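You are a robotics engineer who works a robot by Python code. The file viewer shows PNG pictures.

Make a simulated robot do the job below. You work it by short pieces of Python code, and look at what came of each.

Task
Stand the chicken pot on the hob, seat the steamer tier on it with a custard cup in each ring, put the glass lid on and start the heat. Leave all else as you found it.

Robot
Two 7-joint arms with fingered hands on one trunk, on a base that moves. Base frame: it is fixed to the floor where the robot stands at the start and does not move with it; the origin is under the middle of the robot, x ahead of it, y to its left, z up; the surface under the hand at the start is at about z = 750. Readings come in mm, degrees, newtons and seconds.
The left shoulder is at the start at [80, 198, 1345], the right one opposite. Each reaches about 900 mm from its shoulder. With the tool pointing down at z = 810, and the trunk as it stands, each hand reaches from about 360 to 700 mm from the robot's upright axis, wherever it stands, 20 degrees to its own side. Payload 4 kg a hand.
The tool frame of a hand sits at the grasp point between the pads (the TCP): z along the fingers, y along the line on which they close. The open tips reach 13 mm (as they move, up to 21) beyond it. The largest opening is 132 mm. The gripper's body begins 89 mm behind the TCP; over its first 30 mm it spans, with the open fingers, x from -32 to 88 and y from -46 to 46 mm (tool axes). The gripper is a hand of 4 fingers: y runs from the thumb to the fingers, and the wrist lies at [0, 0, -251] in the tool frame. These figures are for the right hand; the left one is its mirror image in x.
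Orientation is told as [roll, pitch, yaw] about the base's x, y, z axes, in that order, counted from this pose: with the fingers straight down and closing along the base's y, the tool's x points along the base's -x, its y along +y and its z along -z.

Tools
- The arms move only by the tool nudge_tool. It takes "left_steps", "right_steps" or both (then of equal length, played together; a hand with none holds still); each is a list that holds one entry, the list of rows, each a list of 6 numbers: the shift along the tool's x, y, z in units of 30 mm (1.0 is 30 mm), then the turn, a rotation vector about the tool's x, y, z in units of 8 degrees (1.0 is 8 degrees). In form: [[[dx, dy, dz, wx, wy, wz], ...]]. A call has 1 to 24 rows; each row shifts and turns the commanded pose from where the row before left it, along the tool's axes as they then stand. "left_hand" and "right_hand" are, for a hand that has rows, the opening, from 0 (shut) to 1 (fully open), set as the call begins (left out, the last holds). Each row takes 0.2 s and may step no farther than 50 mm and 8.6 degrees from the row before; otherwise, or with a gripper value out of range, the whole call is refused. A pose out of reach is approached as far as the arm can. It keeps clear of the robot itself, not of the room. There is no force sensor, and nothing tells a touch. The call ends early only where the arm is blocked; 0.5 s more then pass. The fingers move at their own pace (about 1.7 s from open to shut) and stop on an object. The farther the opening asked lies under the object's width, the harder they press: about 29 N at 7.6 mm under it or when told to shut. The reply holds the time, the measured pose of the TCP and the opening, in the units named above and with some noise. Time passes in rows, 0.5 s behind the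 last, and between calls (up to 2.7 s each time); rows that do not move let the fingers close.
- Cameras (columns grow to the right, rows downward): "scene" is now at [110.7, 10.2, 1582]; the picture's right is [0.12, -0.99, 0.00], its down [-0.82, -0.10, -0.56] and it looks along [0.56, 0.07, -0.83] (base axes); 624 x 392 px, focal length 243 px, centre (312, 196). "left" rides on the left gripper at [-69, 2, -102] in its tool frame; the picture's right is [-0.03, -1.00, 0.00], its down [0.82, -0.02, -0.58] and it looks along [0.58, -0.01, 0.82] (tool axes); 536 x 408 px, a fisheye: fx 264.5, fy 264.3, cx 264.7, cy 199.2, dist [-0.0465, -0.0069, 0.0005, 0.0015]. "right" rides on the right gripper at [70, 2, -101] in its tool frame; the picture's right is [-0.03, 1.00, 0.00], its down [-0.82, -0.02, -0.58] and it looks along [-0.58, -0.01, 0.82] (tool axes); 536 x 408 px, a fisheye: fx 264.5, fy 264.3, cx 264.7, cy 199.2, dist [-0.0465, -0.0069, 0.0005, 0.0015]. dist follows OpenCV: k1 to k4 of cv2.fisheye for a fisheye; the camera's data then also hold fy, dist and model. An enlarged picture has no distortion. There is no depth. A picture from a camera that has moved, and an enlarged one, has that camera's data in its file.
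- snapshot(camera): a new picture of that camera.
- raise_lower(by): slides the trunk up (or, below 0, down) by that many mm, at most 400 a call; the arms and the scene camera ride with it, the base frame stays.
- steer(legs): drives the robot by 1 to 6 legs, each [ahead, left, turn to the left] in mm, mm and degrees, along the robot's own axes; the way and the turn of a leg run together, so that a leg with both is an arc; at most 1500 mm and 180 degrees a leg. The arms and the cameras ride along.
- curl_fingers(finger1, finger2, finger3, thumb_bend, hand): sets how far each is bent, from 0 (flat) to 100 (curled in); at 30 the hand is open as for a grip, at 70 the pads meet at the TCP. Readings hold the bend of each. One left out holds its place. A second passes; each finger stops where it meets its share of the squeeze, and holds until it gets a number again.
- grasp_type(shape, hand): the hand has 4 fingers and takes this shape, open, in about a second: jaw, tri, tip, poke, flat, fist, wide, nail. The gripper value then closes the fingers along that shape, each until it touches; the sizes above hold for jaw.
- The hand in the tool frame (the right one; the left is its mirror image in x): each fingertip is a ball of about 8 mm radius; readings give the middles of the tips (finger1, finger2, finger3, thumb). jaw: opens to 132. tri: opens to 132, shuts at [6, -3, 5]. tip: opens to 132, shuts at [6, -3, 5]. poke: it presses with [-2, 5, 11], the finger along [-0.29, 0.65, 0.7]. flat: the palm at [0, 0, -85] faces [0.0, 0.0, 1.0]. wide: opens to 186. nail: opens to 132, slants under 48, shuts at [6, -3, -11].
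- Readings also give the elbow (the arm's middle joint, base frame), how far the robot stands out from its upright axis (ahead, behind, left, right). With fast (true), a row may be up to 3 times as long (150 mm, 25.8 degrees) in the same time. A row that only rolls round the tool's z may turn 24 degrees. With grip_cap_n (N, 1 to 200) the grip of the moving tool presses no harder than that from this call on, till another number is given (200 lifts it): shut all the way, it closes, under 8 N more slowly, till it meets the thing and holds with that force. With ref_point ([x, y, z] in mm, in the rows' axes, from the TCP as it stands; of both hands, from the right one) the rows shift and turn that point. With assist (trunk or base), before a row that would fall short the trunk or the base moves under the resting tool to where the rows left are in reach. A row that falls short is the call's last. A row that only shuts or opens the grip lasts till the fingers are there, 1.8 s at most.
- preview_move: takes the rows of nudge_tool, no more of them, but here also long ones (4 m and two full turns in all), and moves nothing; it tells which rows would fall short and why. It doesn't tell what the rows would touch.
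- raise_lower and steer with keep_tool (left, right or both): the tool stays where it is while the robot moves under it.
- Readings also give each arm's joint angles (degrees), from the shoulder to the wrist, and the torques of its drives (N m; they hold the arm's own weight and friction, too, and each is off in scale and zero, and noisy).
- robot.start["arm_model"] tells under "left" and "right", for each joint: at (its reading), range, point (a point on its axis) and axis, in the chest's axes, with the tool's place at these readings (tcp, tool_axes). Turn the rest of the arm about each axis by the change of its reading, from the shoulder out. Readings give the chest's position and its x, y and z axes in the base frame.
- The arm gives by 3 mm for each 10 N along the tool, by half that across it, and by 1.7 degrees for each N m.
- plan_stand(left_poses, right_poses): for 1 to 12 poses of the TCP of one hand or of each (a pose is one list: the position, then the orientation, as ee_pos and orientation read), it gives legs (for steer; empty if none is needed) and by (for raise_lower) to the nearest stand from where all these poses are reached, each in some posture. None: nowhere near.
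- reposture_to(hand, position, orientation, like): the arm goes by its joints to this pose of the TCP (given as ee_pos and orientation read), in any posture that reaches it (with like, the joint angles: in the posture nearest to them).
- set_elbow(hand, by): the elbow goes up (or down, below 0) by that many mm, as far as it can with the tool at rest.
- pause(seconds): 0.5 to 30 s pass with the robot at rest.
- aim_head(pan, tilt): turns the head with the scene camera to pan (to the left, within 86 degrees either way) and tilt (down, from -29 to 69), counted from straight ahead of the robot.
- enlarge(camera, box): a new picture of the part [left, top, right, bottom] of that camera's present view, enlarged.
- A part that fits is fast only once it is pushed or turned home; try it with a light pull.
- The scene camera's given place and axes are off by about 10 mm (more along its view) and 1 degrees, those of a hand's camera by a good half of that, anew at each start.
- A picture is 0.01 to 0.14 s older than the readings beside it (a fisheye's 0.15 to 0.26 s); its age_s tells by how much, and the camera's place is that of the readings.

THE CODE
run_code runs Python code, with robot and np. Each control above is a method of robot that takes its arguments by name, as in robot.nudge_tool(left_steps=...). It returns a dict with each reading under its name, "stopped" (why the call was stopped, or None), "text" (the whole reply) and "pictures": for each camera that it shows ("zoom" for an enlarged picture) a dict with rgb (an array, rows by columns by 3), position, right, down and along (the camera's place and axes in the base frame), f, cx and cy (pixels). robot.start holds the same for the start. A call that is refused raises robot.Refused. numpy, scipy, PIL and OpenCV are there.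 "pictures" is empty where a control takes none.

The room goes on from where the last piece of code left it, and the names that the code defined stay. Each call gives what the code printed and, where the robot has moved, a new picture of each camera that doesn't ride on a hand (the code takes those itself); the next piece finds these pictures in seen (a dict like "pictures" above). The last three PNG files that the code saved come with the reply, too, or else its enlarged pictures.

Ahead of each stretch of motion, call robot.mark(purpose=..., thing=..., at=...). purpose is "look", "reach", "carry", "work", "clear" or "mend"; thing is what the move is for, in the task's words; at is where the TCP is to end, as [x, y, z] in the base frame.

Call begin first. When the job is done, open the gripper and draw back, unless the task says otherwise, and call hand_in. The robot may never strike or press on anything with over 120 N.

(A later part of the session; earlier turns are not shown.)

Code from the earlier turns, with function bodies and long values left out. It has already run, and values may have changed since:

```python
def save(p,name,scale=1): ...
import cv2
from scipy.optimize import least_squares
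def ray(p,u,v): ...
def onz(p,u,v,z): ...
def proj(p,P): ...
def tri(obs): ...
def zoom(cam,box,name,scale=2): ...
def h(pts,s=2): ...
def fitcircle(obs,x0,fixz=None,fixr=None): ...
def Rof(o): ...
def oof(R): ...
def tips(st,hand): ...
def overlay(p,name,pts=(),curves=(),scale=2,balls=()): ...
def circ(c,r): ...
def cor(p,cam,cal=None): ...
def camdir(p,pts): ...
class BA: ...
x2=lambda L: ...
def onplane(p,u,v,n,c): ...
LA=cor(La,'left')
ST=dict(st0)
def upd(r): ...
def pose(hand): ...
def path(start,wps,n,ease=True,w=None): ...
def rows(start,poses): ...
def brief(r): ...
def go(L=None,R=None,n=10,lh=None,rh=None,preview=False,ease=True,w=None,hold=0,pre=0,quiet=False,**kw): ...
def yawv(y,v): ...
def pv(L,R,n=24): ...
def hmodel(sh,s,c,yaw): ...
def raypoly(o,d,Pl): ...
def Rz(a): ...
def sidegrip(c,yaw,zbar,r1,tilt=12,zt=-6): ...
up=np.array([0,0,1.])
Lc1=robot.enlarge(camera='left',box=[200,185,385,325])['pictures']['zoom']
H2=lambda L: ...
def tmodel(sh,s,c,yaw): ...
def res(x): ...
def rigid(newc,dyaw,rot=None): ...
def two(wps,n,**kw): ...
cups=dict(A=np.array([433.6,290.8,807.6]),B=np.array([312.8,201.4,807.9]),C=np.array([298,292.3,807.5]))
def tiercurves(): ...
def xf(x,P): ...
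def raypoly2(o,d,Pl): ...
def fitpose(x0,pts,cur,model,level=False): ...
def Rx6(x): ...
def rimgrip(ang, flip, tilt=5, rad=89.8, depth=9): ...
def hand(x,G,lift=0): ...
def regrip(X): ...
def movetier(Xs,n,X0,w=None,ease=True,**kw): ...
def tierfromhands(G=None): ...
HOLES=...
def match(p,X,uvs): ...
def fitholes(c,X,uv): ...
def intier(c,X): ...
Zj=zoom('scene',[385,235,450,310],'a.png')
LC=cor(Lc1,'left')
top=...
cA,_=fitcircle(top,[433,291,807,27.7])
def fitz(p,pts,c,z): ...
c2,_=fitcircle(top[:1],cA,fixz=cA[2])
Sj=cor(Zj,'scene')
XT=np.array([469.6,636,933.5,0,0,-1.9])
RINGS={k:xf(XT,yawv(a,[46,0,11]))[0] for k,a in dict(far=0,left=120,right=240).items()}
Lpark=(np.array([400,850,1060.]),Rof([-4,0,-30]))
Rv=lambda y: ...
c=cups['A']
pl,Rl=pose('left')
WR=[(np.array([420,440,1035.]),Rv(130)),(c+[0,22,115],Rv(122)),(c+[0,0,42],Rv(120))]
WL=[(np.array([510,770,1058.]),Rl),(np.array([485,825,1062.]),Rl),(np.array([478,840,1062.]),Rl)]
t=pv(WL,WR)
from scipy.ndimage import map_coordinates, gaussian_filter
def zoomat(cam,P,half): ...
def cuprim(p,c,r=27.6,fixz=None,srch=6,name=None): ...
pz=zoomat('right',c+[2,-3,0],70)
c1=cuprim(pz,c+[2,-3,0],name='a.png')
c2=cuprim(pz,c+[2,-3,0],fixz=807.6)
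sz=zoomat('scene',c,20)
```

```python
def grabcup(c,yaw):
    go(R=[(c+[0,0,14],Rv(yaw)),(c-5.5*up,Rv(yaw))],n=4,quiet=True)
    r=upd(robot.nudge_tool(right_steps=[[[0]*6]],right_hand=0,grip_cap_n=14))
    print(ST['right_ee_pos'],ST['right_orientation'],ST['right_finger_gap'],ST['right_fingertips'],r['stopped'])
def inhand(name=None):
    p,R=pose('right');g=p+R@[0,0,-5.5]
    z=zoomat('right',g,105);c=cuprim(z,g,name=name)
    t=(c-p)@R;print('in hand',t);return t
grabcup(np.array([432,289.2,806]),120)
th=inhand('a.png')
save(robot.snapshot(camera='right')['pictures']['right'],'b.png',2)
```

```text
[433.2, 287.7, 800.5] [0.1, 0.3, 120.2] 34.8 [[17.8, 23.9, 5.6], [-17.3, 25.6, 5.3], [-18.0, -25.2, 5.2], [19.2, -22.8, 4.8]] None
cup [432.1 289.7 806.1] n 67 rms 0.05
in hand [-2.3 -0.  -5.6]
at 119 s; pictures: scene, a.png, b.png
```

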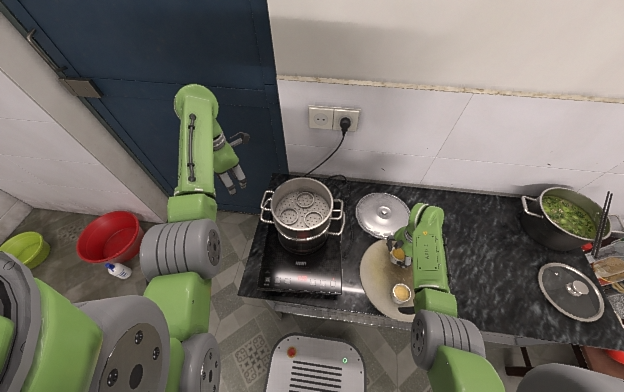

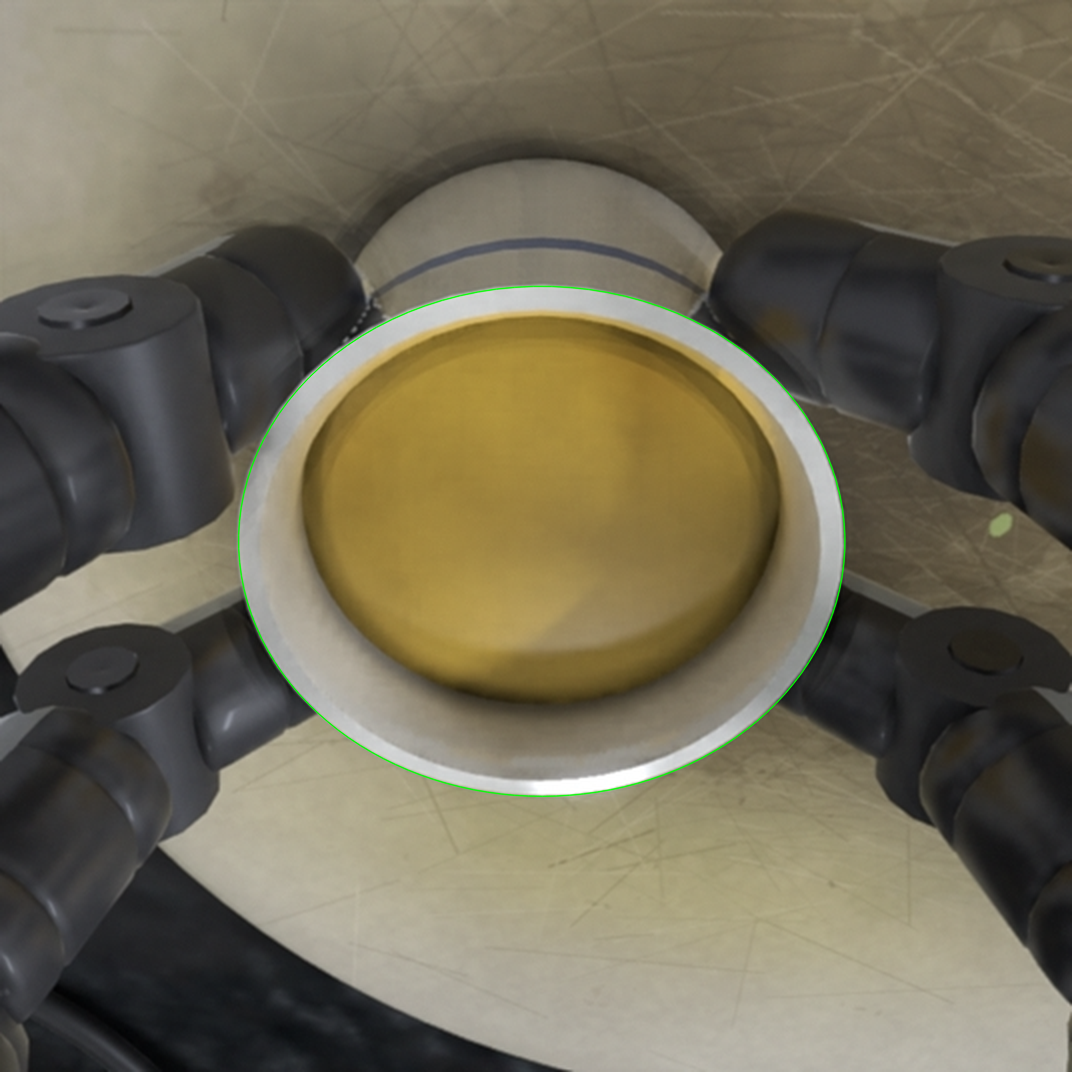

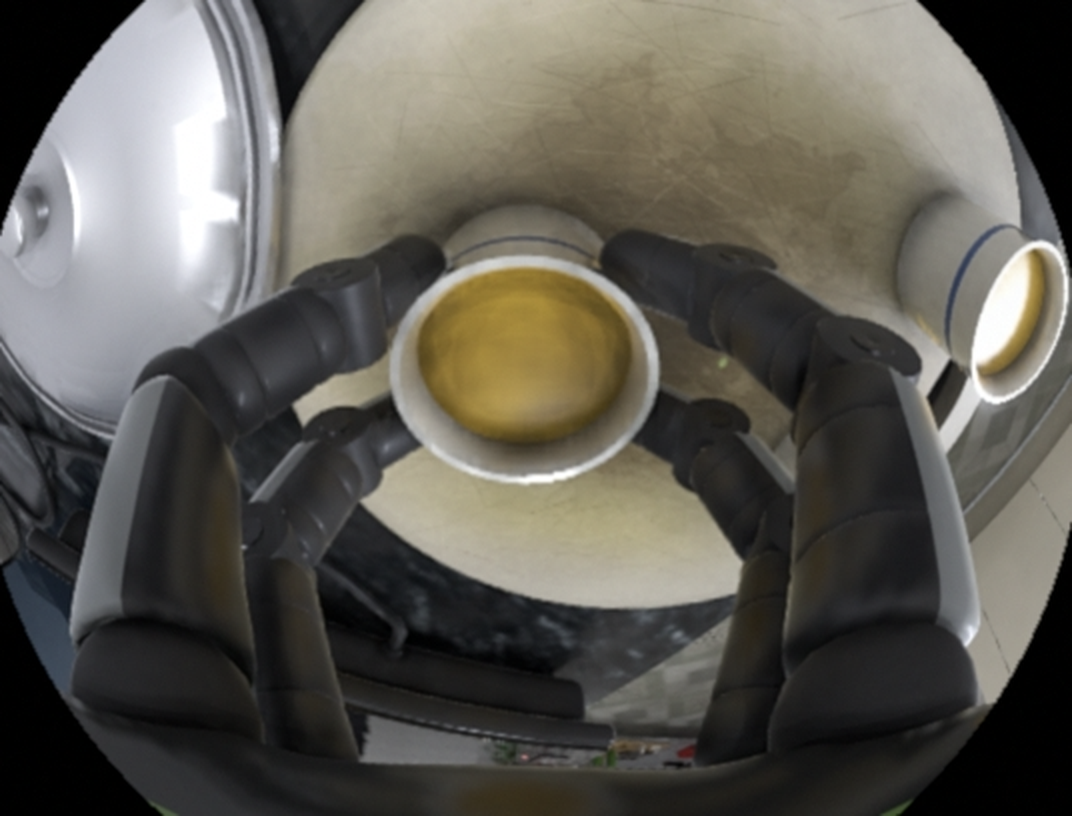

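```python
def findholes(p,X,win=5):
    g=gaussian_filter(p['rgb'].astype(float).mean(2),0.7);out=[]
    P=xf(X,HOLES);Q=proj(p,P);rad=2.0*p['f']/((P-p['position'])@p['along'])
    for m,q,r in zip(HOLES,Q,rad):
        if r<=0: continue
        w=int(r*2.3)+1;u,v=int(q[0]),int(q[1])
        if u-w<0 or v-w<0 or u+w>=g.shape[1] or v+w>=g.shape[0]: continue
        pa=g[v-w:v+w+1,u-w:u+w+1];bg=np.median(pa)
        if bg<70: continue
        mask=(pa<bg-max(10,0.4*(bg-pa.min()))).astype(np.uint8)
        n,lab,stt,cen=cv2.connectedComponentsWithStats(mask)
        for i in range(1,n):
            x,y,ww,hh,A=stt[i]
            if x==0 or y==0 or x+ww==2*w+1 or y+hh==2*w+1: continue
            if not(0.4<A/(np.pi*r*r)<1.6) or A/(ww*hh)<0.6: continue
            out.append((m,((u-w+cen[i][0]+.5)*2,(v-w+cen[i][1]+.5)*2)));break
    return out
def tierpose(p,X,name=None):
    X=np.array(X,float)
    for it in range(3):
        m=findholes(p,X)
        RP=[(a,ray(p,u/2,v/2)) for a,(u,v) in m]
        def res(x): return np.r_[np.concatenate([np.cross(xf(x,a)[0]-o,d) for a,(o,d) in RP])/0.1,x[3]/0.3,x[4]/0.3]
        f=least_squares(res,X,loss='cauchy',f_scale=2);X=f.x
    e=np.linalg.norm(f.fun[:-2].reshape(-1,3),axis=1)*.1
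    print('tier',X,'holes',len(m),'inl',(e<0.4).sum())
    if name: overlay(p,name,pts=xf(X,np.array([a for a,_ in m])),curves=[xf(X,circ(yawv(a,[46,0,23]),27)) for a in(0,120,240)])
    return X
RA=dict(far=0,left=120,right=240)
def ringpos(X,rn,z=11): return xf(X,yawv(RA[rn],[46,0,z]))[0]
def carry(rn,yaw,th,n=22):
    p,R=pose('right');y0=oof(R)[2];Q=Rv(yaw)
    e=ringpos(XT,rn)+[0,0,45]-Q@th
    W=[(p+[0,0,40],R),(np.array([max(p[0],400)+5,p[1]+55,975]),Rv(y0+.3*(yaw-y0))),(np.array([440,450,1066]),Rv(y0+.7*(yaw-y0))),(np.r_[e[0],e[1]-25,1070],Q),(np.r_[e[:2],1045],Q),(e+[0,0,24],Q)]
    d=[np.linalg.norm(b[0]-a) for a,b in zip([p]+[x[0] for x in W[:-1]],W)];d[0]*=1.3;d[4]*=1.6;d[5]*=1.5
    s=pose('right');rw=[rows(s,path(s,W,n,True,d))]
    t=robot.preview_move(right_steps=rw)['text']
    if 'every row' not in t: print(t);return None
    robot.mark(purpose='carry',thing='custard cup',at=e.tolist())
    r=upd(robot.nudge_tool(right_steps=rw));print(ST['t'],ST['right_ee_pos'],ST['right_orientation'],ST['right_finger_gap'],r['stopped'],'aim',e+[0,0,24]);return e
def lookring(rn):
    th=inhand('a.png')
    p,R=pose('right');z=zoomat('right',np.r_[p[:2],944.5]+R[:,0]*40,95)
    X=tierpose(z,XT,'b.png')
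    cup=p+R@th
    off=ringpos(X,rn)[:2]-(cup+R[:,2]*45)[:2];print('offset',off,'height',cup[2]-45-ringpos(X,rn)[2])
    return th,X,off
e=carry('left',118,th)
if e is not None:
    th,X,off=lookring('left')
    Zk1=zoom('scene',[255,172,350,252],'c.png')
```

```text
124.2 [450.4, 675.6, 1006.5] [0.1, 0.0, 117.5] 33.6 None aim [ 449.   674.6 1007.9]
cup [ 450.3  674.1 1015.5] n 6 rms 0.01
in hand [ 1.3  0.7 -9. ]
tier [468.6 634.5 932.1   0.    0.1  -1.9] holes 24 inl 24
offset [-3.3  0.9] height 27.252615393629412
at 124 s; pictures: scene, a.png, b.png, c.png
```

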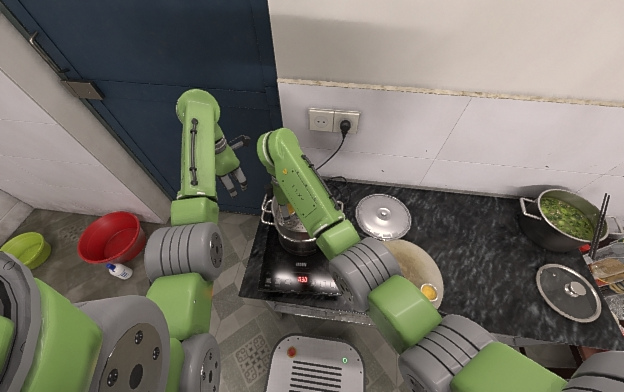

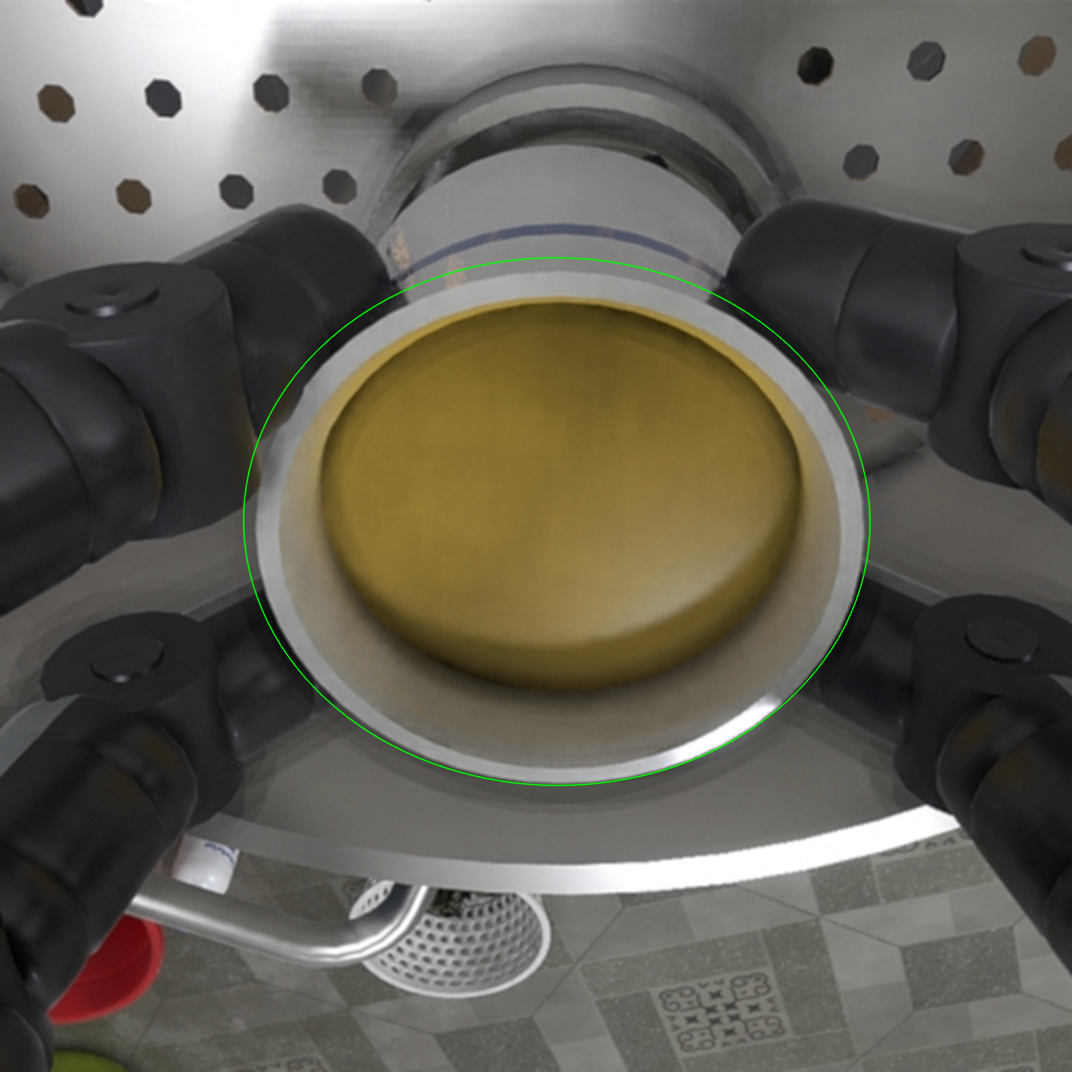

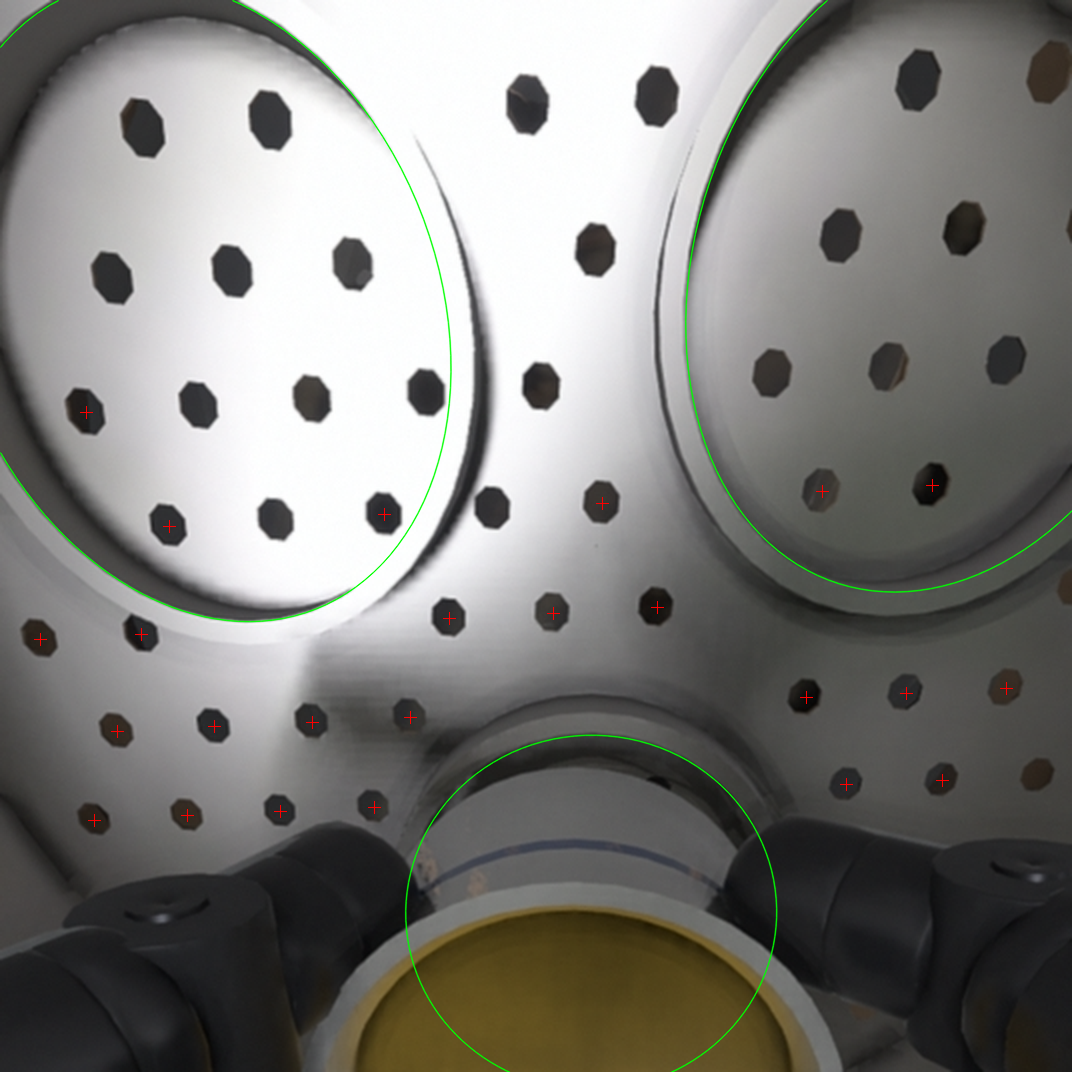

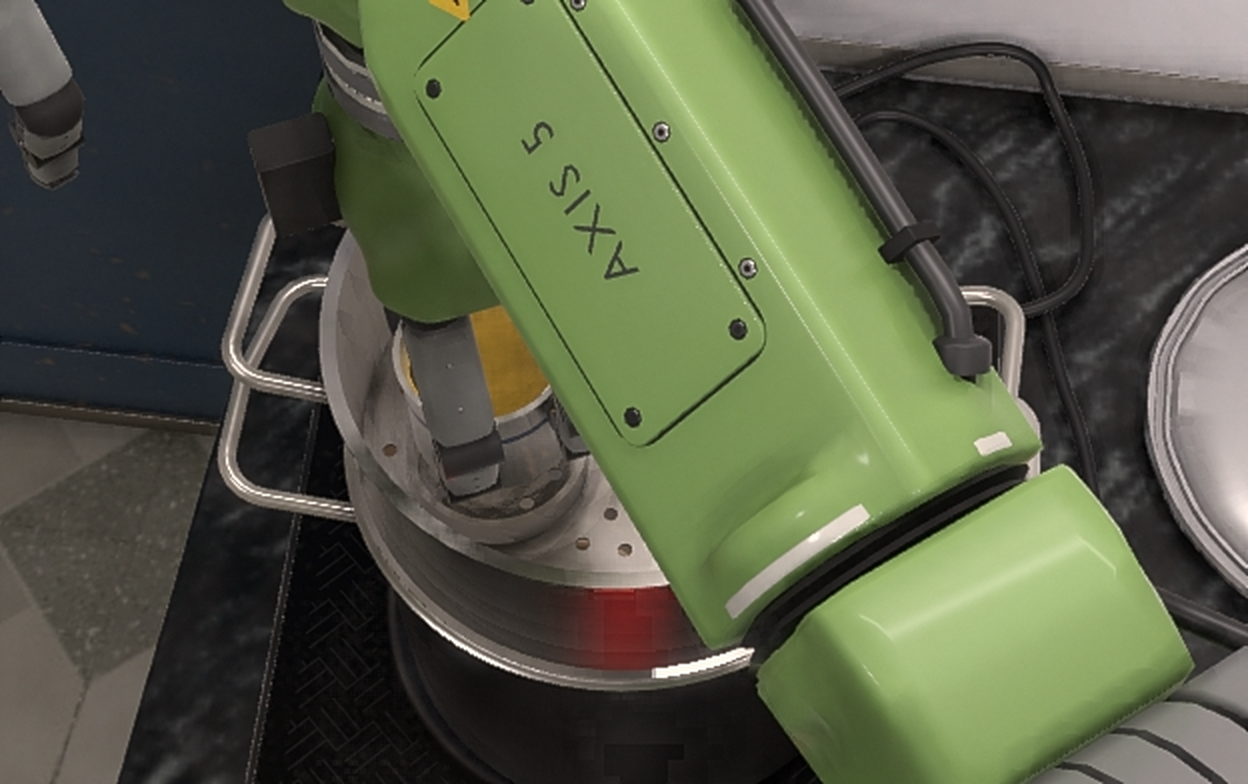

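```python
def cuprim(p,c,r=27.6,fixz=None,srch=3,name=None):
    g=gaussian_filter(p['rgb'].astype(float).min(2),0.8);c=np.array(c,float)
    for s in(srch,1.5,0.8):
        pts=[]
        for a in np.linspace(0,2*np.pi,72,endpoint=False):
            rr=np.arange(r-s-.6,r+s+.6,0.1);q=proj(p,c+np.outer(rr,[np.cos(a),np.sin(a),0]))
            if q.min()<2 or q[:,0].max()>g.shape[1]-2 or q[:,1].max()>g.shape[0]-2: continue
            v=map_coordinates(g,[q[:,1]-.5,q[:,0]-.5],order=1)
            k=3;d=v[:-2*k]-v[2*k:];sc=d*(v[:-2*k]>100)
            i=np.argmax(sc)
            if sc[i]>12:
                j=i+np.argmax(v[i:i+2*k]-v[i+1:i+2*k+1]);pts.append(tuple((q[j]+q[j+1])/2))
        for it in range(3):
            f,e=fitcircle([(p,pts)],[*c,r],fixr=r,fixz=fixz)
            err=np.array([abs(np.linalg.norm(onz(p,u,v,f[2])[:2]-f[:2])-r) for u,v in pts])
            keep=err<max(0.3,2*np.median(err));pts=[q for q,k in zip(pts,keep) if k]
        c=f[:3]
    if name: overlay(p,name,curves=[circ(c,r)])
    print('cup',c,'n',len(pts),'rms',round(e,2));return c
TH=np.array([-2.3,0,-5.6])
def inhand(name=None):
    p,R=pose('right');g=p+R@TH
    z=zoomat('right',g,105);c=cuprim(z,g,name=name)
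    t=(c-p)@R;print('in hand',t);return t
th,X,off=lookring('left')
p,R=pose('right');z=zoomat('right',p+R@TH,105);cc=p+R@th
overlay(z,'c.png',curves=[circ(cc,27.6),circ(cc-45*up,23.5),circ(cc-15*up,26.3),xf(X,circ(yawv(120,[46,0,23]),27))])
```

```text
cup [ 449.2  675.7 1013.3] n 70 rms 0.06
in hand [-0.7  1.  -6.8]
tier [468.6 634.5 932.1   0.    0.1  -1.9] holes 24 inl 24
offset [-2.2 -0.7] height 25.05470629381523
at 124 s; pictures: a.png, b.png, c.png
```

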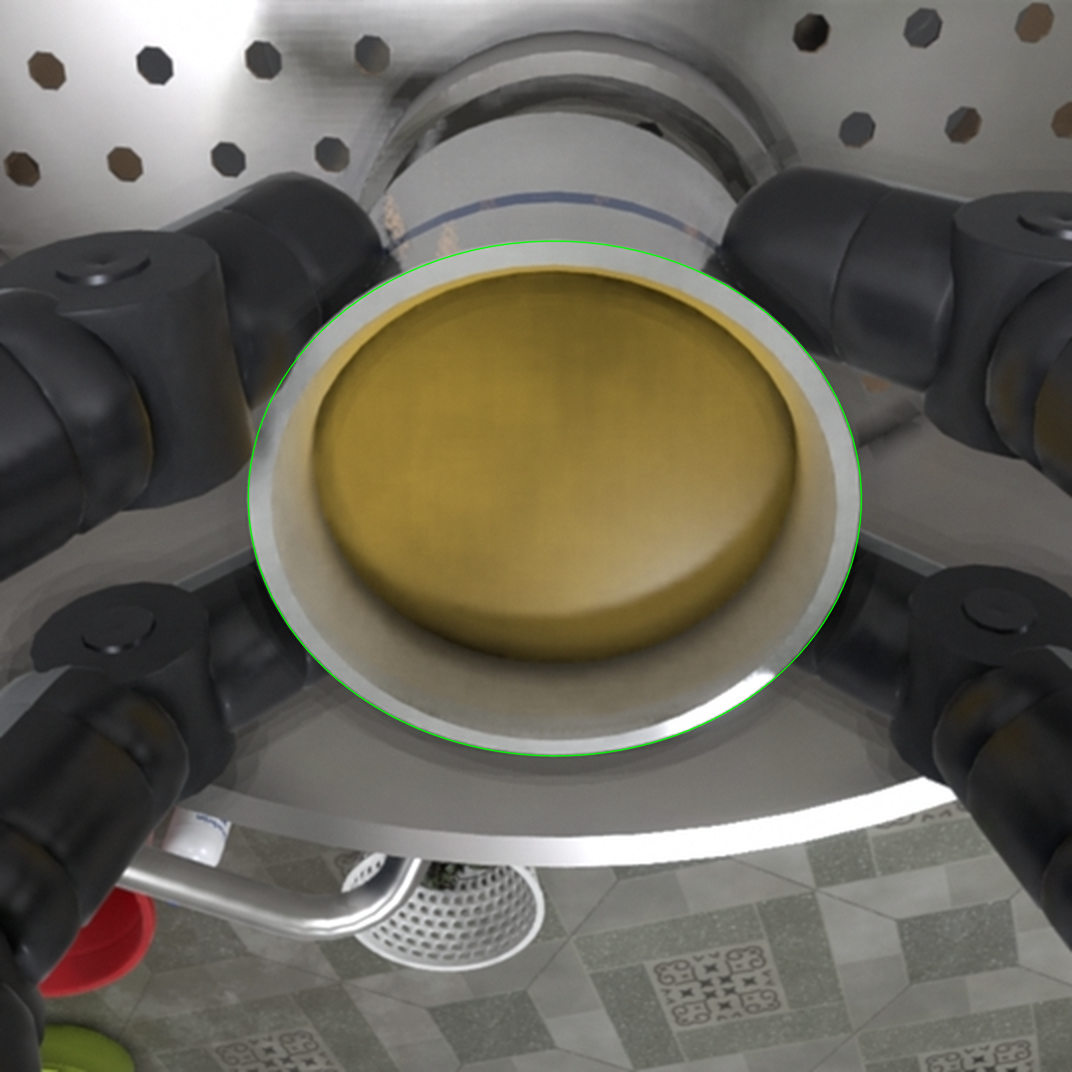

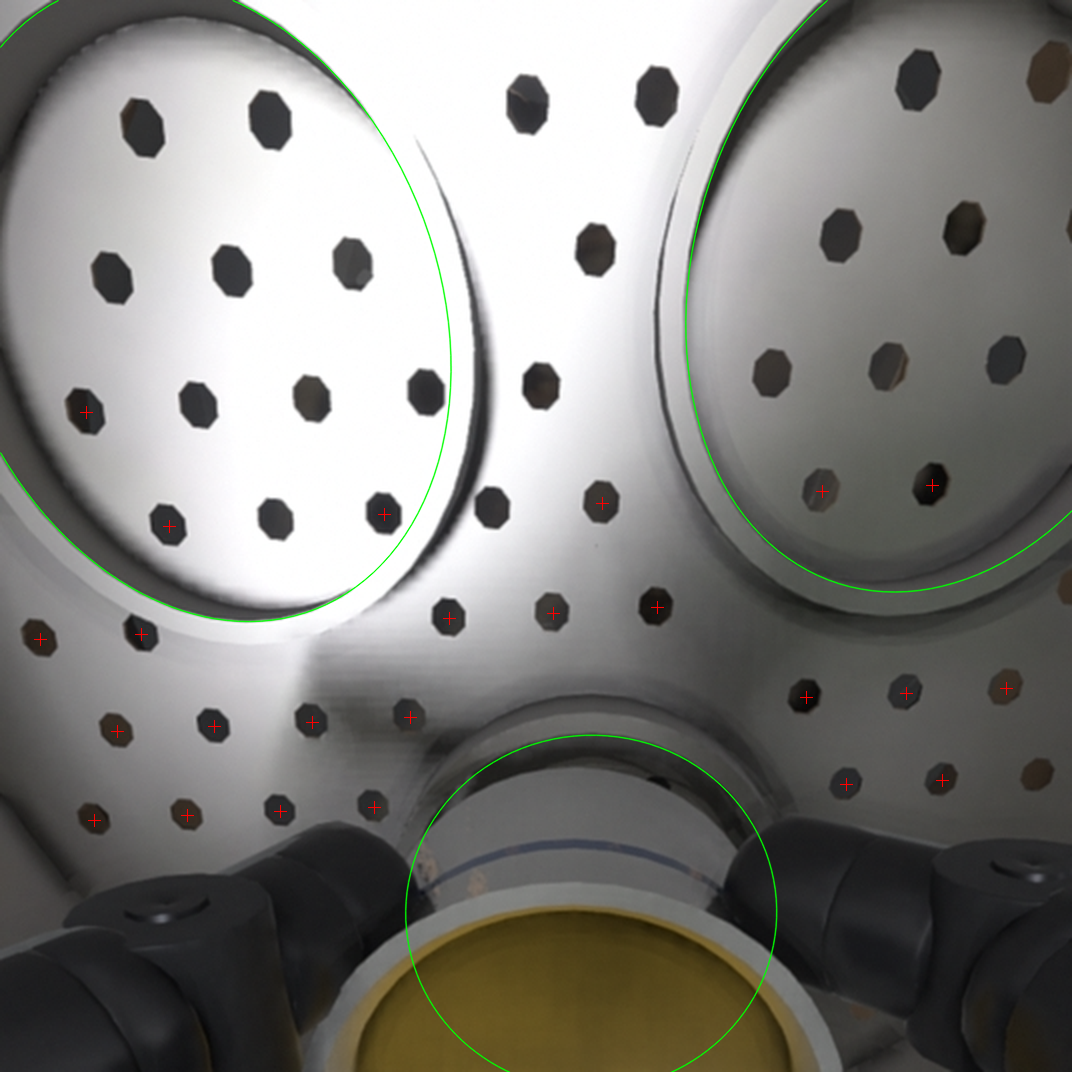

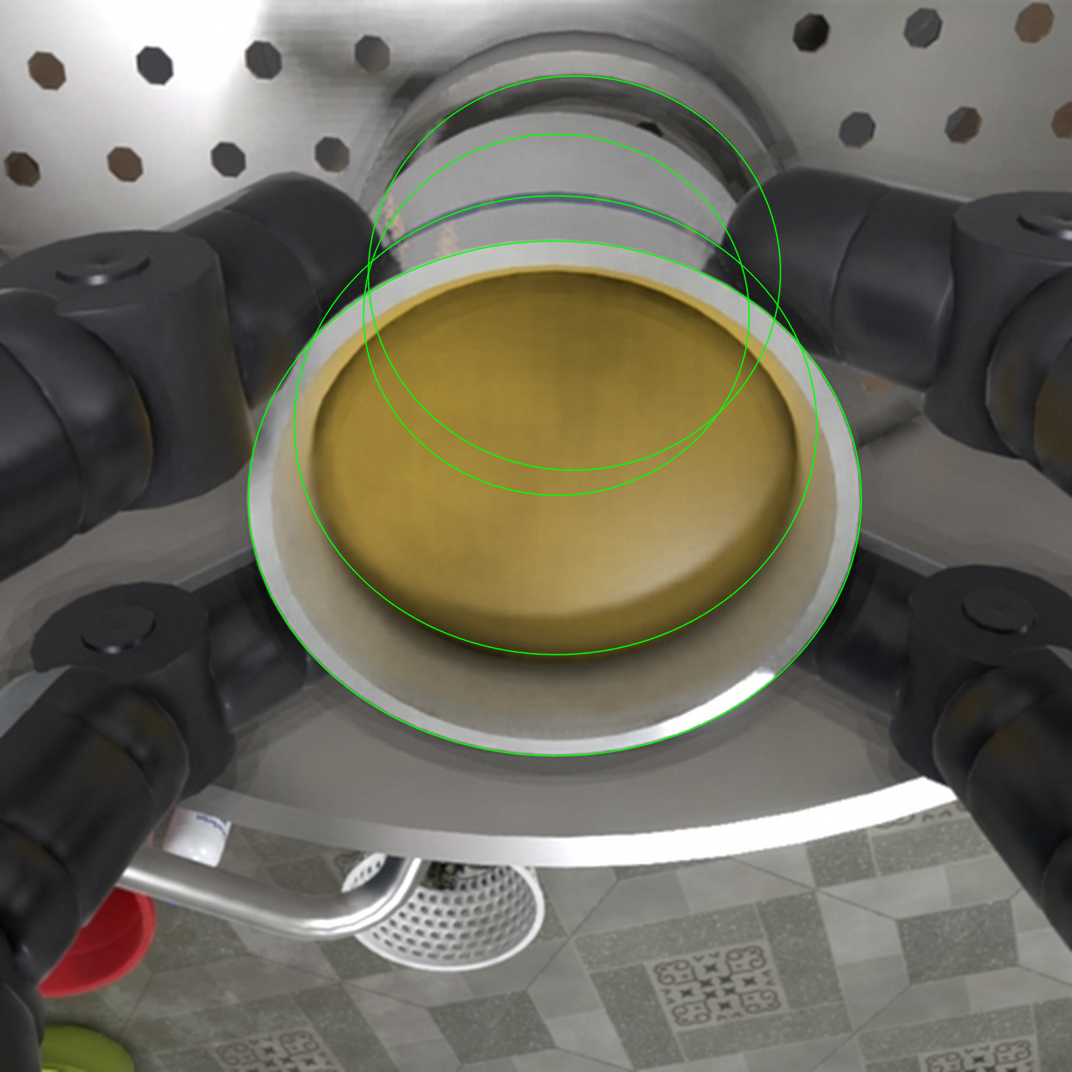

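```python
pts=H2([(560,112),(470,133),(425,164),(400,190),(620,122),(690,160),(730,200)])
for hh in(40,43,45,47,50):
    print(hh,fitcircle([(z,pts)],[*cc[:2],cc[2]-hh,25],fixz=cc[2]-hh)[0]-np.r_[cc,0],np.array([np.linalg.norm(onz(z,u,v,cc[2]-hh)[:2]-cc[:2]) for u,v in pts]))
pts=H2([(550,154),(450,174),(380,218),(335,280),(650,172),(730,232),(775,305)])
for hh in(40,43,45,47,50):
    print(hh,fitcircle([(pz,pts)],[*c1[:2],c1[2]-hh,25],fixz=c1[2]-hh)[0]-np.r_[c1,0],np.array([np.linalg.norm(onz(pz,u,v,c1[2]-hh)[:2]-c1[:2]) for u,v in pts]))
print(z['position'],p+R@[70,2,-101],ST['right_ee_pos'])
```

```text
40 [  1.   -3.7 -40.   23.2] [27.  26.5 25.8 25.3 26.9 26.5 26.2]
43 [  0.5  -2.5 -43.   23.7] [26.3 25.8 25.2 24.9 26.2 25.9 25.9]
45 [  0.1  -1.7 -45.   24.1] [25.8 25.3 24.9 24.7 25.7 25.6 25.7]
47 [ -0.3  -0.9 -47.   24.5] [25.3 24.9 24.5 24.4 25.3 25.3 25.5]
50 [ -0.9   0.3 -50.   25. ] [24.5 24.2 24.1 24.1 24.6 24.8 25.3]
40 [  1.   -2.  -40.   24.9] [26.9 26.8 26.7 26.  27.1 26.6 26. ]
43 [  0.5  -1.2 -43.   25.3] [26.4 26.4 26.4 25.9 26.7 26.3 25.9]
45 [  0.3  -0.6 -45.   25.6] [26.1 26.1 26.2 25.8 26.4 26.2 25.9]
47 [ -0.   -0.1 -47.   25.8] [25.7 25.8 26.  25.8 26.1 26.  25.9]
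50 [ -0.4   0.7 -50.   26.2] [25.2 25.4 25.7 25.7 25.7 25.7 25.8]
[ 474.5  621.9 1101.8] [ 481.1  612.7 1107.5] [450.4, 675.6, 1006.5]
at 124 s; pictures: none, as the robot has not moved
```

```python
CH=47.
def lookring(rn,show=True):
    p,R=pose('right');g=p+R@TH
    z=zoomat('right',g,105);cc=cuprim(z,g)
    z2=zoomat('right',np.r_[p[:2],944.5]+R[:,0]*35,90)
    X=tierpose(z2,XT,'b.png' if show else None)
    rp=ringpos(X,rn);foot=cc+R[:,2]*CH
    off=rp[:2]-foot[:2];hgt=foot[2]-rp[2];print('offset',off,'tool',np.r_[off,0]@R,'foot above floor',round(hgt,1),'in hand',(cc-p)@R)
    z3=zoomat('right',foot+R[:,0]*15,45)
    overlay(z3,'a.png',curves=[circ(foot,25.4),xf(X,circ(yawv(RA[rn],[46,0,23]),27))])
    return off,hgt
p,R=pose('right')
go(R=[(p+[-2.2,-0.7,-8.5],R)],n=2,quiet=True);print(ST['right_ee_pos'])
off,hgt=lookring('left')
```

```text
[449.5, 673.8, 998.1]
cup [ 448.8  674.3 1005.5] n 71 rms 0.06
tier [469.5 634.6 931.2   0.    0.1  -1.9] holes 21 inl 21
offset [-0.9  0.9] tool [-1.2  0.4  0. ] foot above floor 16.3 in hand [-0.7  0.4 -7.4]
at 125 s; pictures: scene, b.png, a.png
```

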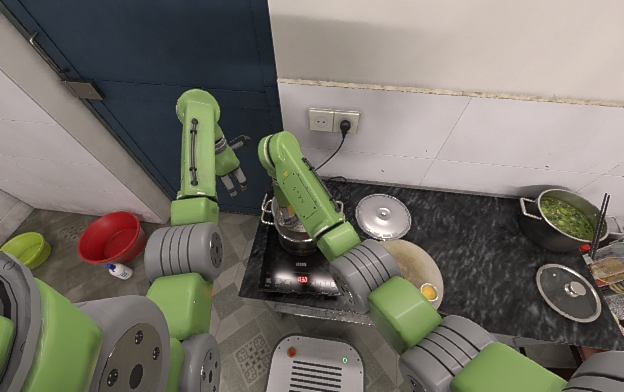

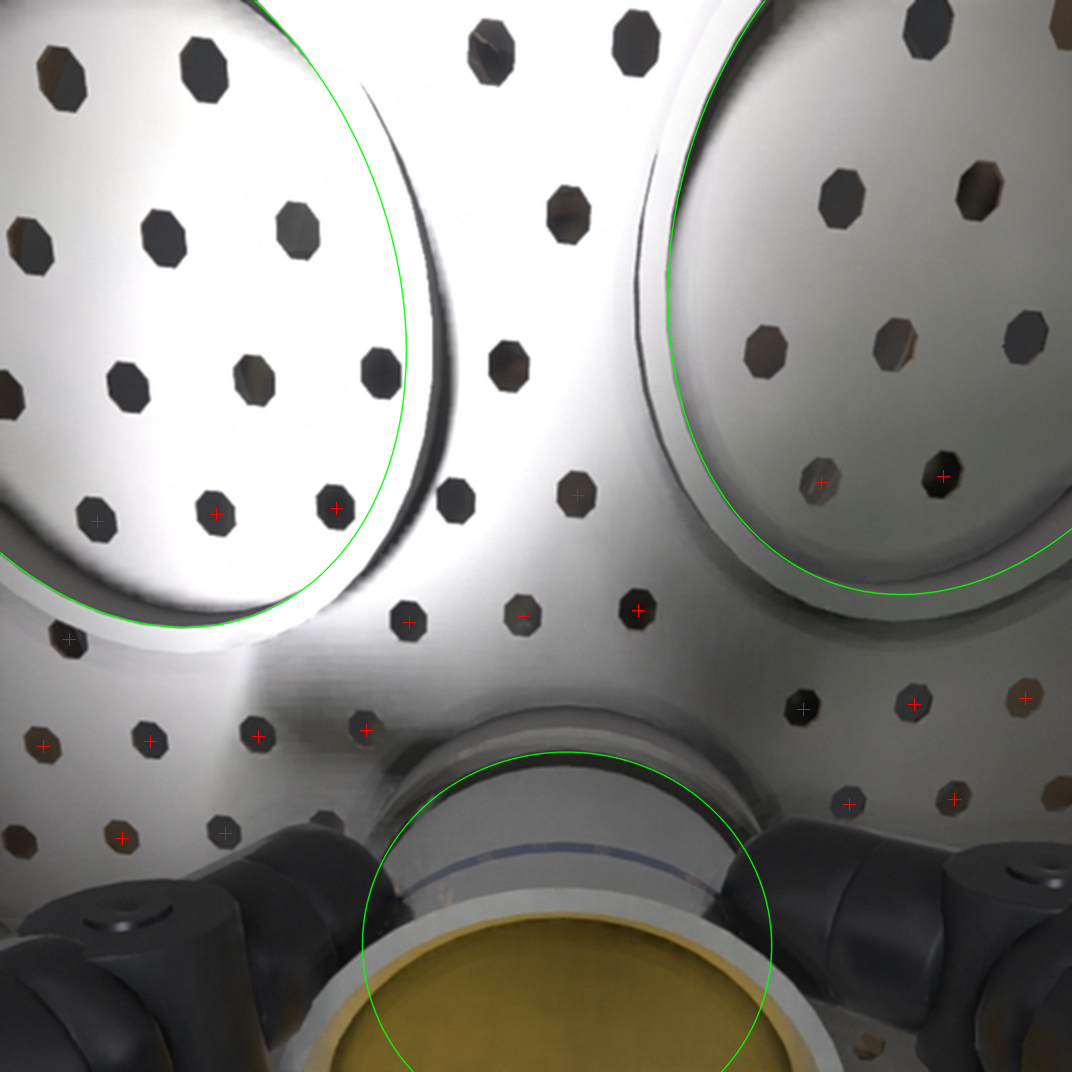

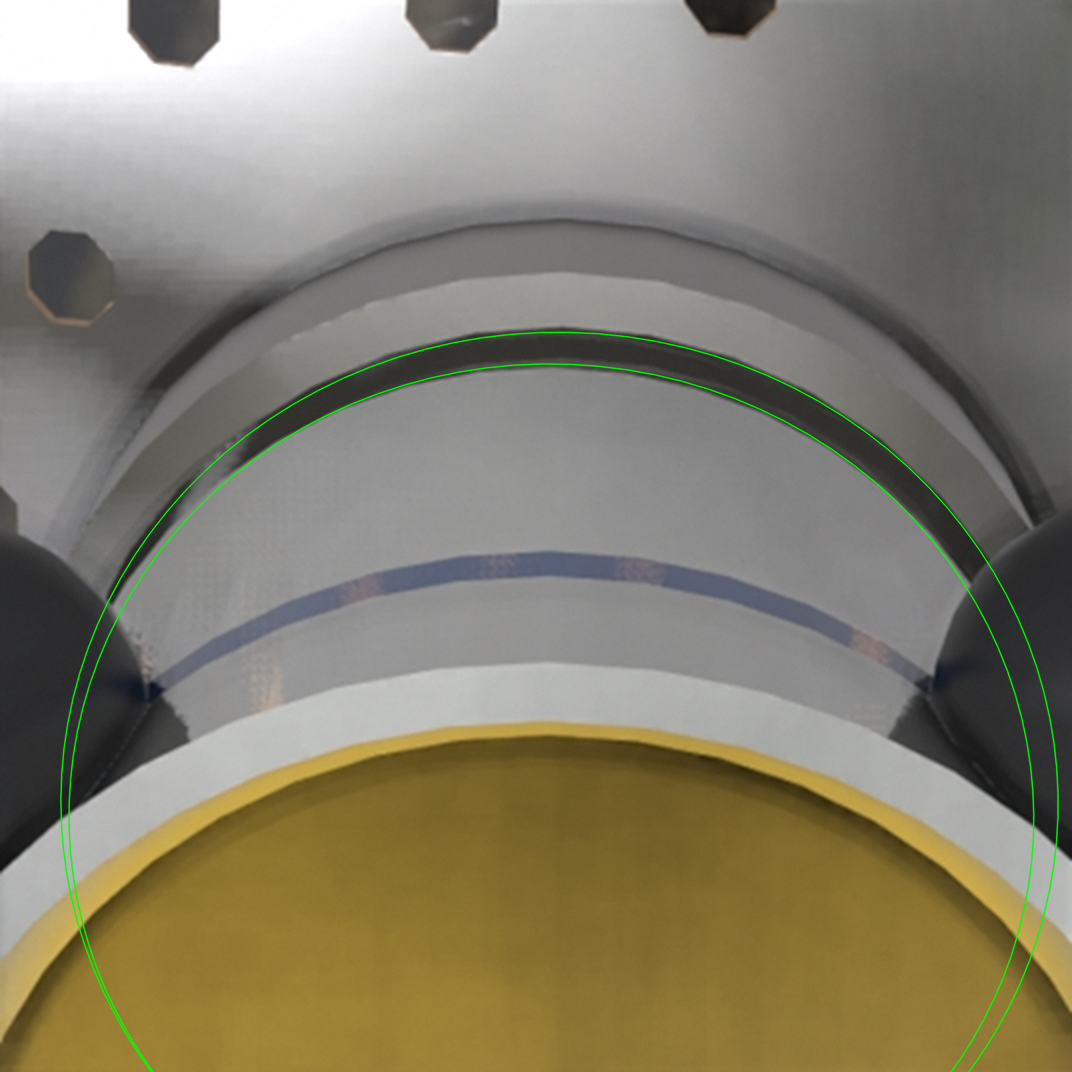

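```python
def insert(rn,off,hgt):
    p,R=pose('right')
    go(R=[(p+np.r_[off,-(hgt-13.5)],R),(p+np.r_[off,-(hgt-7)],R)],n=2,ease=False,w=[1,1],quiet=True);print(ST['right_ee_pos'])
    off,hgt=lookring(rn)
    if hgt<10.5 and np.linalg.norm(off)<2.2:
        p,R=pose('right')
        go(R=[(p+np.r_[off*0.7,-(hgt-0.3)],R)],n=2,quiet=True);print(ST['right_ee_pos'])
        off,hgt=lookring(rn)
    return off,hgt
off,hgt=insert('left',off,hgt)
save(robot.snapshot(camera='right')['pictures']['right'],'c.png',2)
```

```text
[448.5, 673.9, 989.0]
cup [447.9 675.4 995.6] n 71 rms 0.06
tier [469.8 634.3 931.4   0.1   0.1  -2. ] holes 13 inl 13
offset [ 0.5 -0.5] tool [ 0.6 -0.2 -0. ] foot above floor 6.2 in hand [-1.6 -0.1 -6.6]
[447.9, 675.1, 983.5]
cup [449.  674.4 989.5] n 72 rms 0.07
Traceback (most recent call last):
  File "code69", line 9, in insert
    off,hgt=lookring(rn)
            ~~~~~~~~^^^^
  File "code68", line 7, in lookring
    X=tierpose(z2,XT,'b.png' if show else None)
  File "code65", line 25, in tierpose
    f=least_squares(res,X,loss='cauchy',f_scale=2);X=f.x
  File "code65", line 24, in res
    def res(x): return np.r_[np.concatenate([np.cross(xf(x,a)[0]-o,d) for a,(o,d) in RP])/0.1,x[3]/0.3,x[4]/0.3]
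                             ~~~~~~~~~~~~~~^^^^^^^^^^^^^^^^^^^^^^^^^^^^^^^^^^^^^^^^^^^^^^
ValueError: need at least one array to concatenate
at 127 s; pictures: scene, b.png, a.png
```

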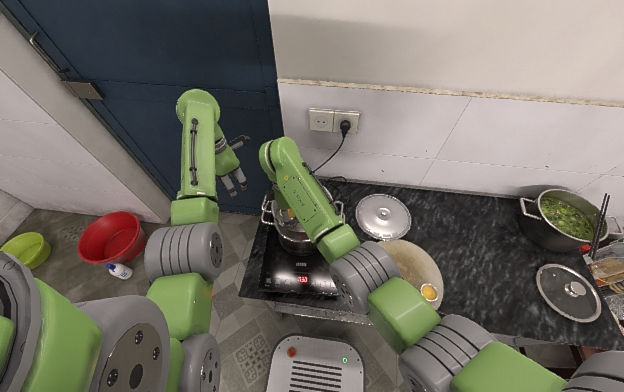

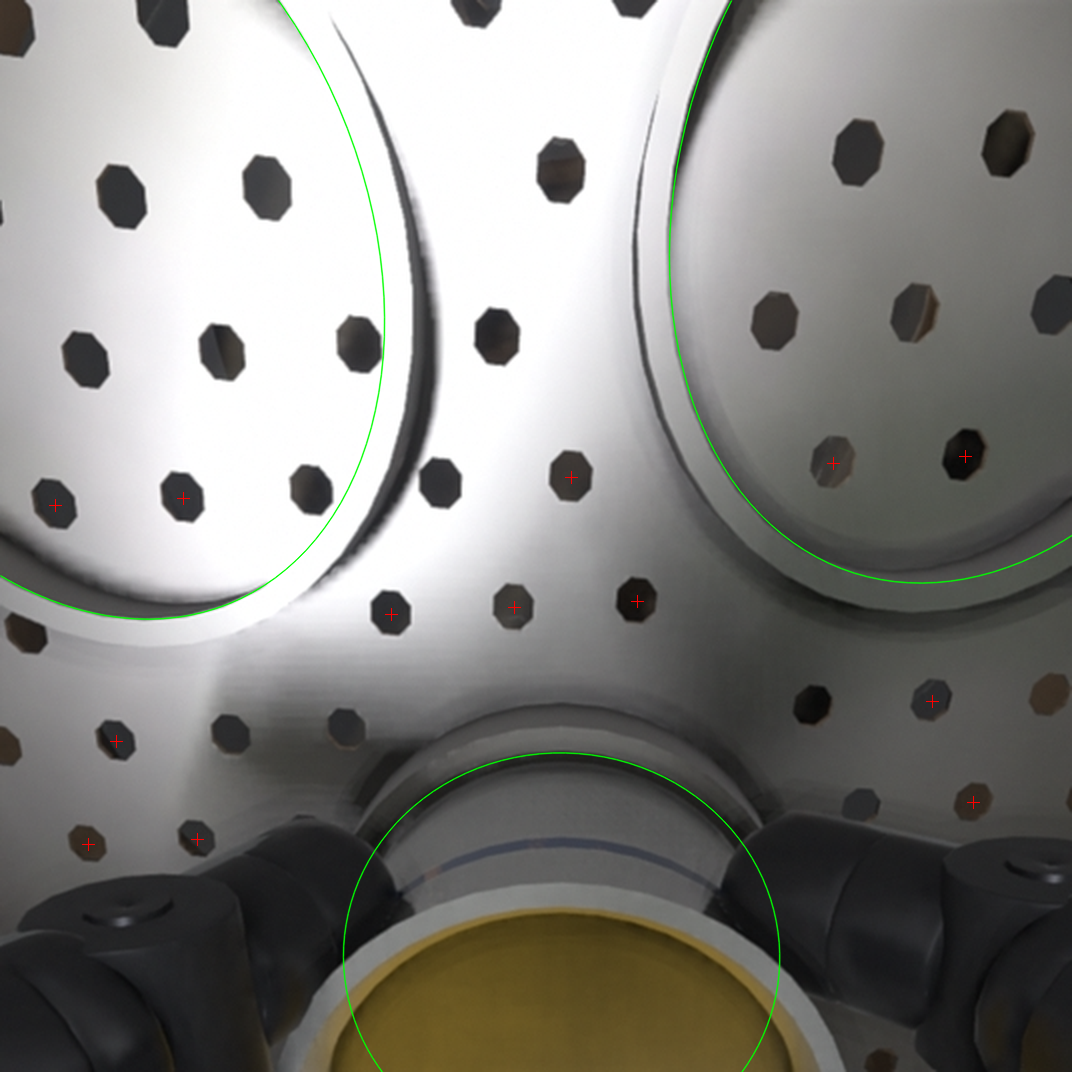

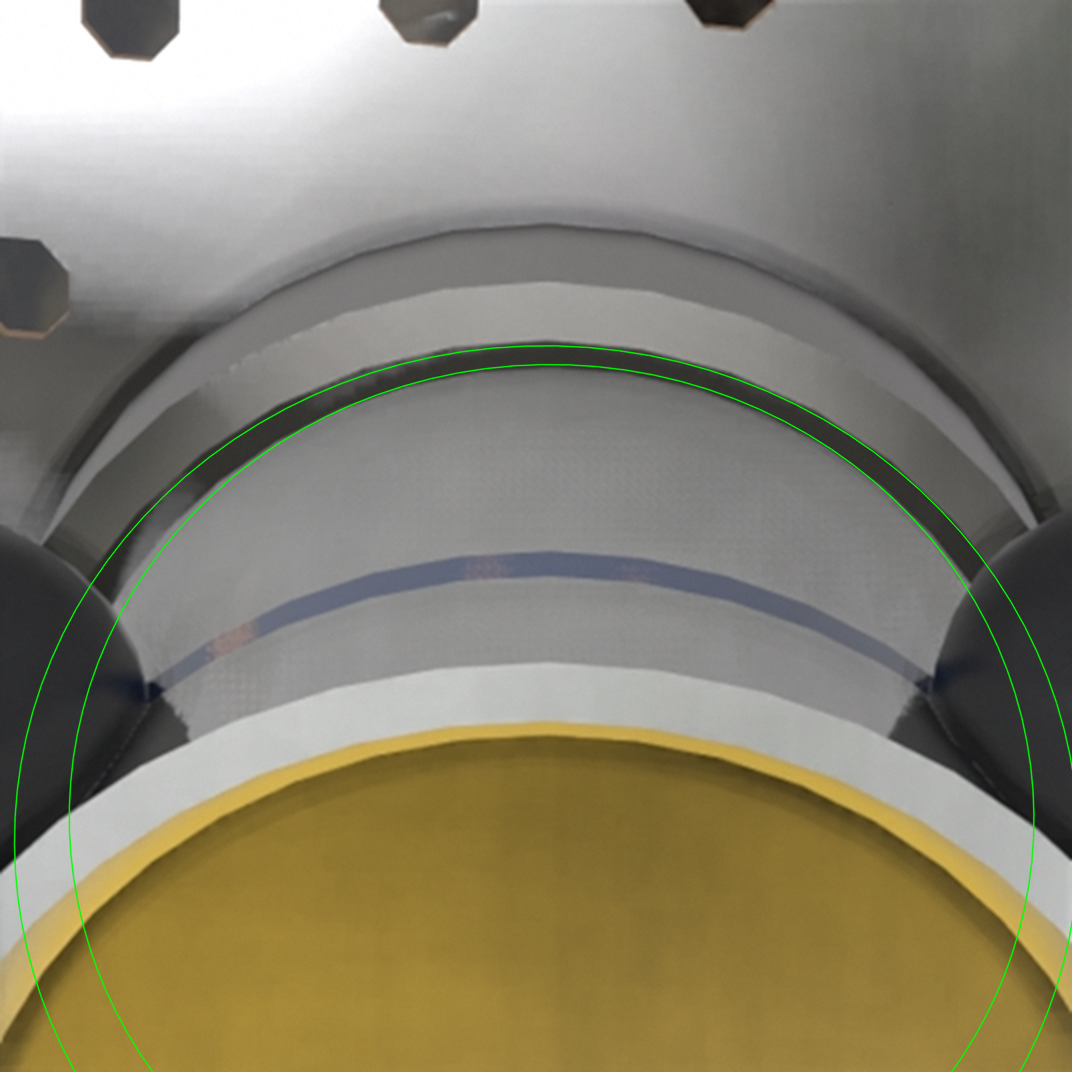

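```python
XT=np.array([469.6,634.4,931.4,0,0,-1.9])
def findholes(p,X):
    g=gaussian_filter(p['rgb'].astype(float).mean(2),0.7);out=[]
    P=xf(X,HOLES);Q=proj(p,P);rad=2.2*p['f']/((P-p['position'])@p['along'])
    for m,q,r in zip(HOLES,Q,rad):
        if r<=0: continue
        w=int(r*3.2)+1;u,v=int(q[0]),int(q[1])
        if u-w<0 or v-w<0 or u+w>=g.shape[1] or v+w>=g.shape[0]: continue
        pa=g[v-w:v+w+1,u-w:u+w+1];bg=np.median(pa)
        if bg<60: continue
        mask=(pa<bg-max(8,0.35*(bg-pa.min()))).astype(np.uint8)
        n,lab,stt,cen=cv2.connectedComponentsWithStats(mask)
        for i in range(1,n):
            x,y,ww,hh,A=stt[i]
            if x==0 or y==0 or x+ww==2*w+1 or y+hh==2*w+1: continue
            if not(0.4<A/(np.pi*r*r)<2.2) or A/(ww*hh)<0.62: continue
            out.append((m,((u-w+cen[i][0]+.5)*2,(v-w+cen[i][1]+.5)*2)));break
    return out
def release():
    p,R=pose('right')
    robot.mark(purpose='clear',thing='custard cup',at=np.r_[p[:2],1045].tolist())
    go(R=[(np.r_[p[:2],1045],R)],n=4,pre=2,rh=0.375,quiet=True);print(ST['t'],ST['right_ee_pos'],ST['right_finger_gap'])
def checkcup(rn,name):
    g=ringpos(XT,rn)+CH*up
    z=zoomat('right',g,110);X=tierpose(z,XT);cc=cuprim(z,g)
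    print('cup - ring',cc-ringpos(X,rn)-CH*up);overlay(z,name,curves=[circ(cc,27.6)]);return cc-ringpos(X,rn)-CH*up
def tocup(c,yaw,n=15):
    p,R=pose('right');y0=oof(R)[2]
    W=[(np.array([445,480,1045]),Rv(y0+.3*(yaw-y0))),(np.array([c[0]*.5+215,c[1]+75,955]),Rv(y0+.75*(yaw-y0))),(c+[0,0,42],Rv(yaw))]
    t=pv(None,W+[(c-5*up,Rv(yaw))])
    if 'every row' not in t: print(t);return False
    robot.mark(purpose='reach',thing='custard cup',at=(c-5*up).tolist())
    go(R=W,n=n,rh=0.56,quiet=True);print(ST['t'],ST['right_ee_pos'],ST['right_orientation'],ST['right_finger_gap']);return True
release()
d=checkcup('left','a.png')
if abs(d[2])<3 and np.linalg.norm(d[:2])<3:
    c=np.array([311,200,806.]);
    if tocup(c,80):
        pz=zoomat('right',c,70);cB=cuprim(pz,c,srch=6,name='b.png')
        Zk2=zoom('scene',[255,172,350,252],'c.png')
```

```text
129.3 [448.5, 676.1, 1045.3] 49.4
tier [467.2 636.7 936.6  -0.1   0.2  -2.1] holes 48 inl 46
cup [445.5 676.8 993. ] n 70 rms 0.07
cup - ring [-0.1 -0.5 -1.6]
Traceback (most recent call last):
  File "code70", line 39, in <module>
    if tocup(c,80):
       ~~~~~^^^^^^
  File "code70", line 34, in tocup
    go(R=W,n=n,rh=0.56,quiet=True);print(ST['t'],ST['right_ee_pos'],ST['right_orientation'],ST['right_finger_gap']);return True
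    ~~^^^^^^^^^^^^^^^^^^^^^^^^^^^^
  File "code12", line 45, in go
    r=upd(robot.nudge_tool(**a,**kw))
          ~~~~~~~~~~~~~~~~^^^^^^^^^^
Refused: row 8 steps farther than a row can; nothing moved
at 129 s; pictures: scene, a.png
```

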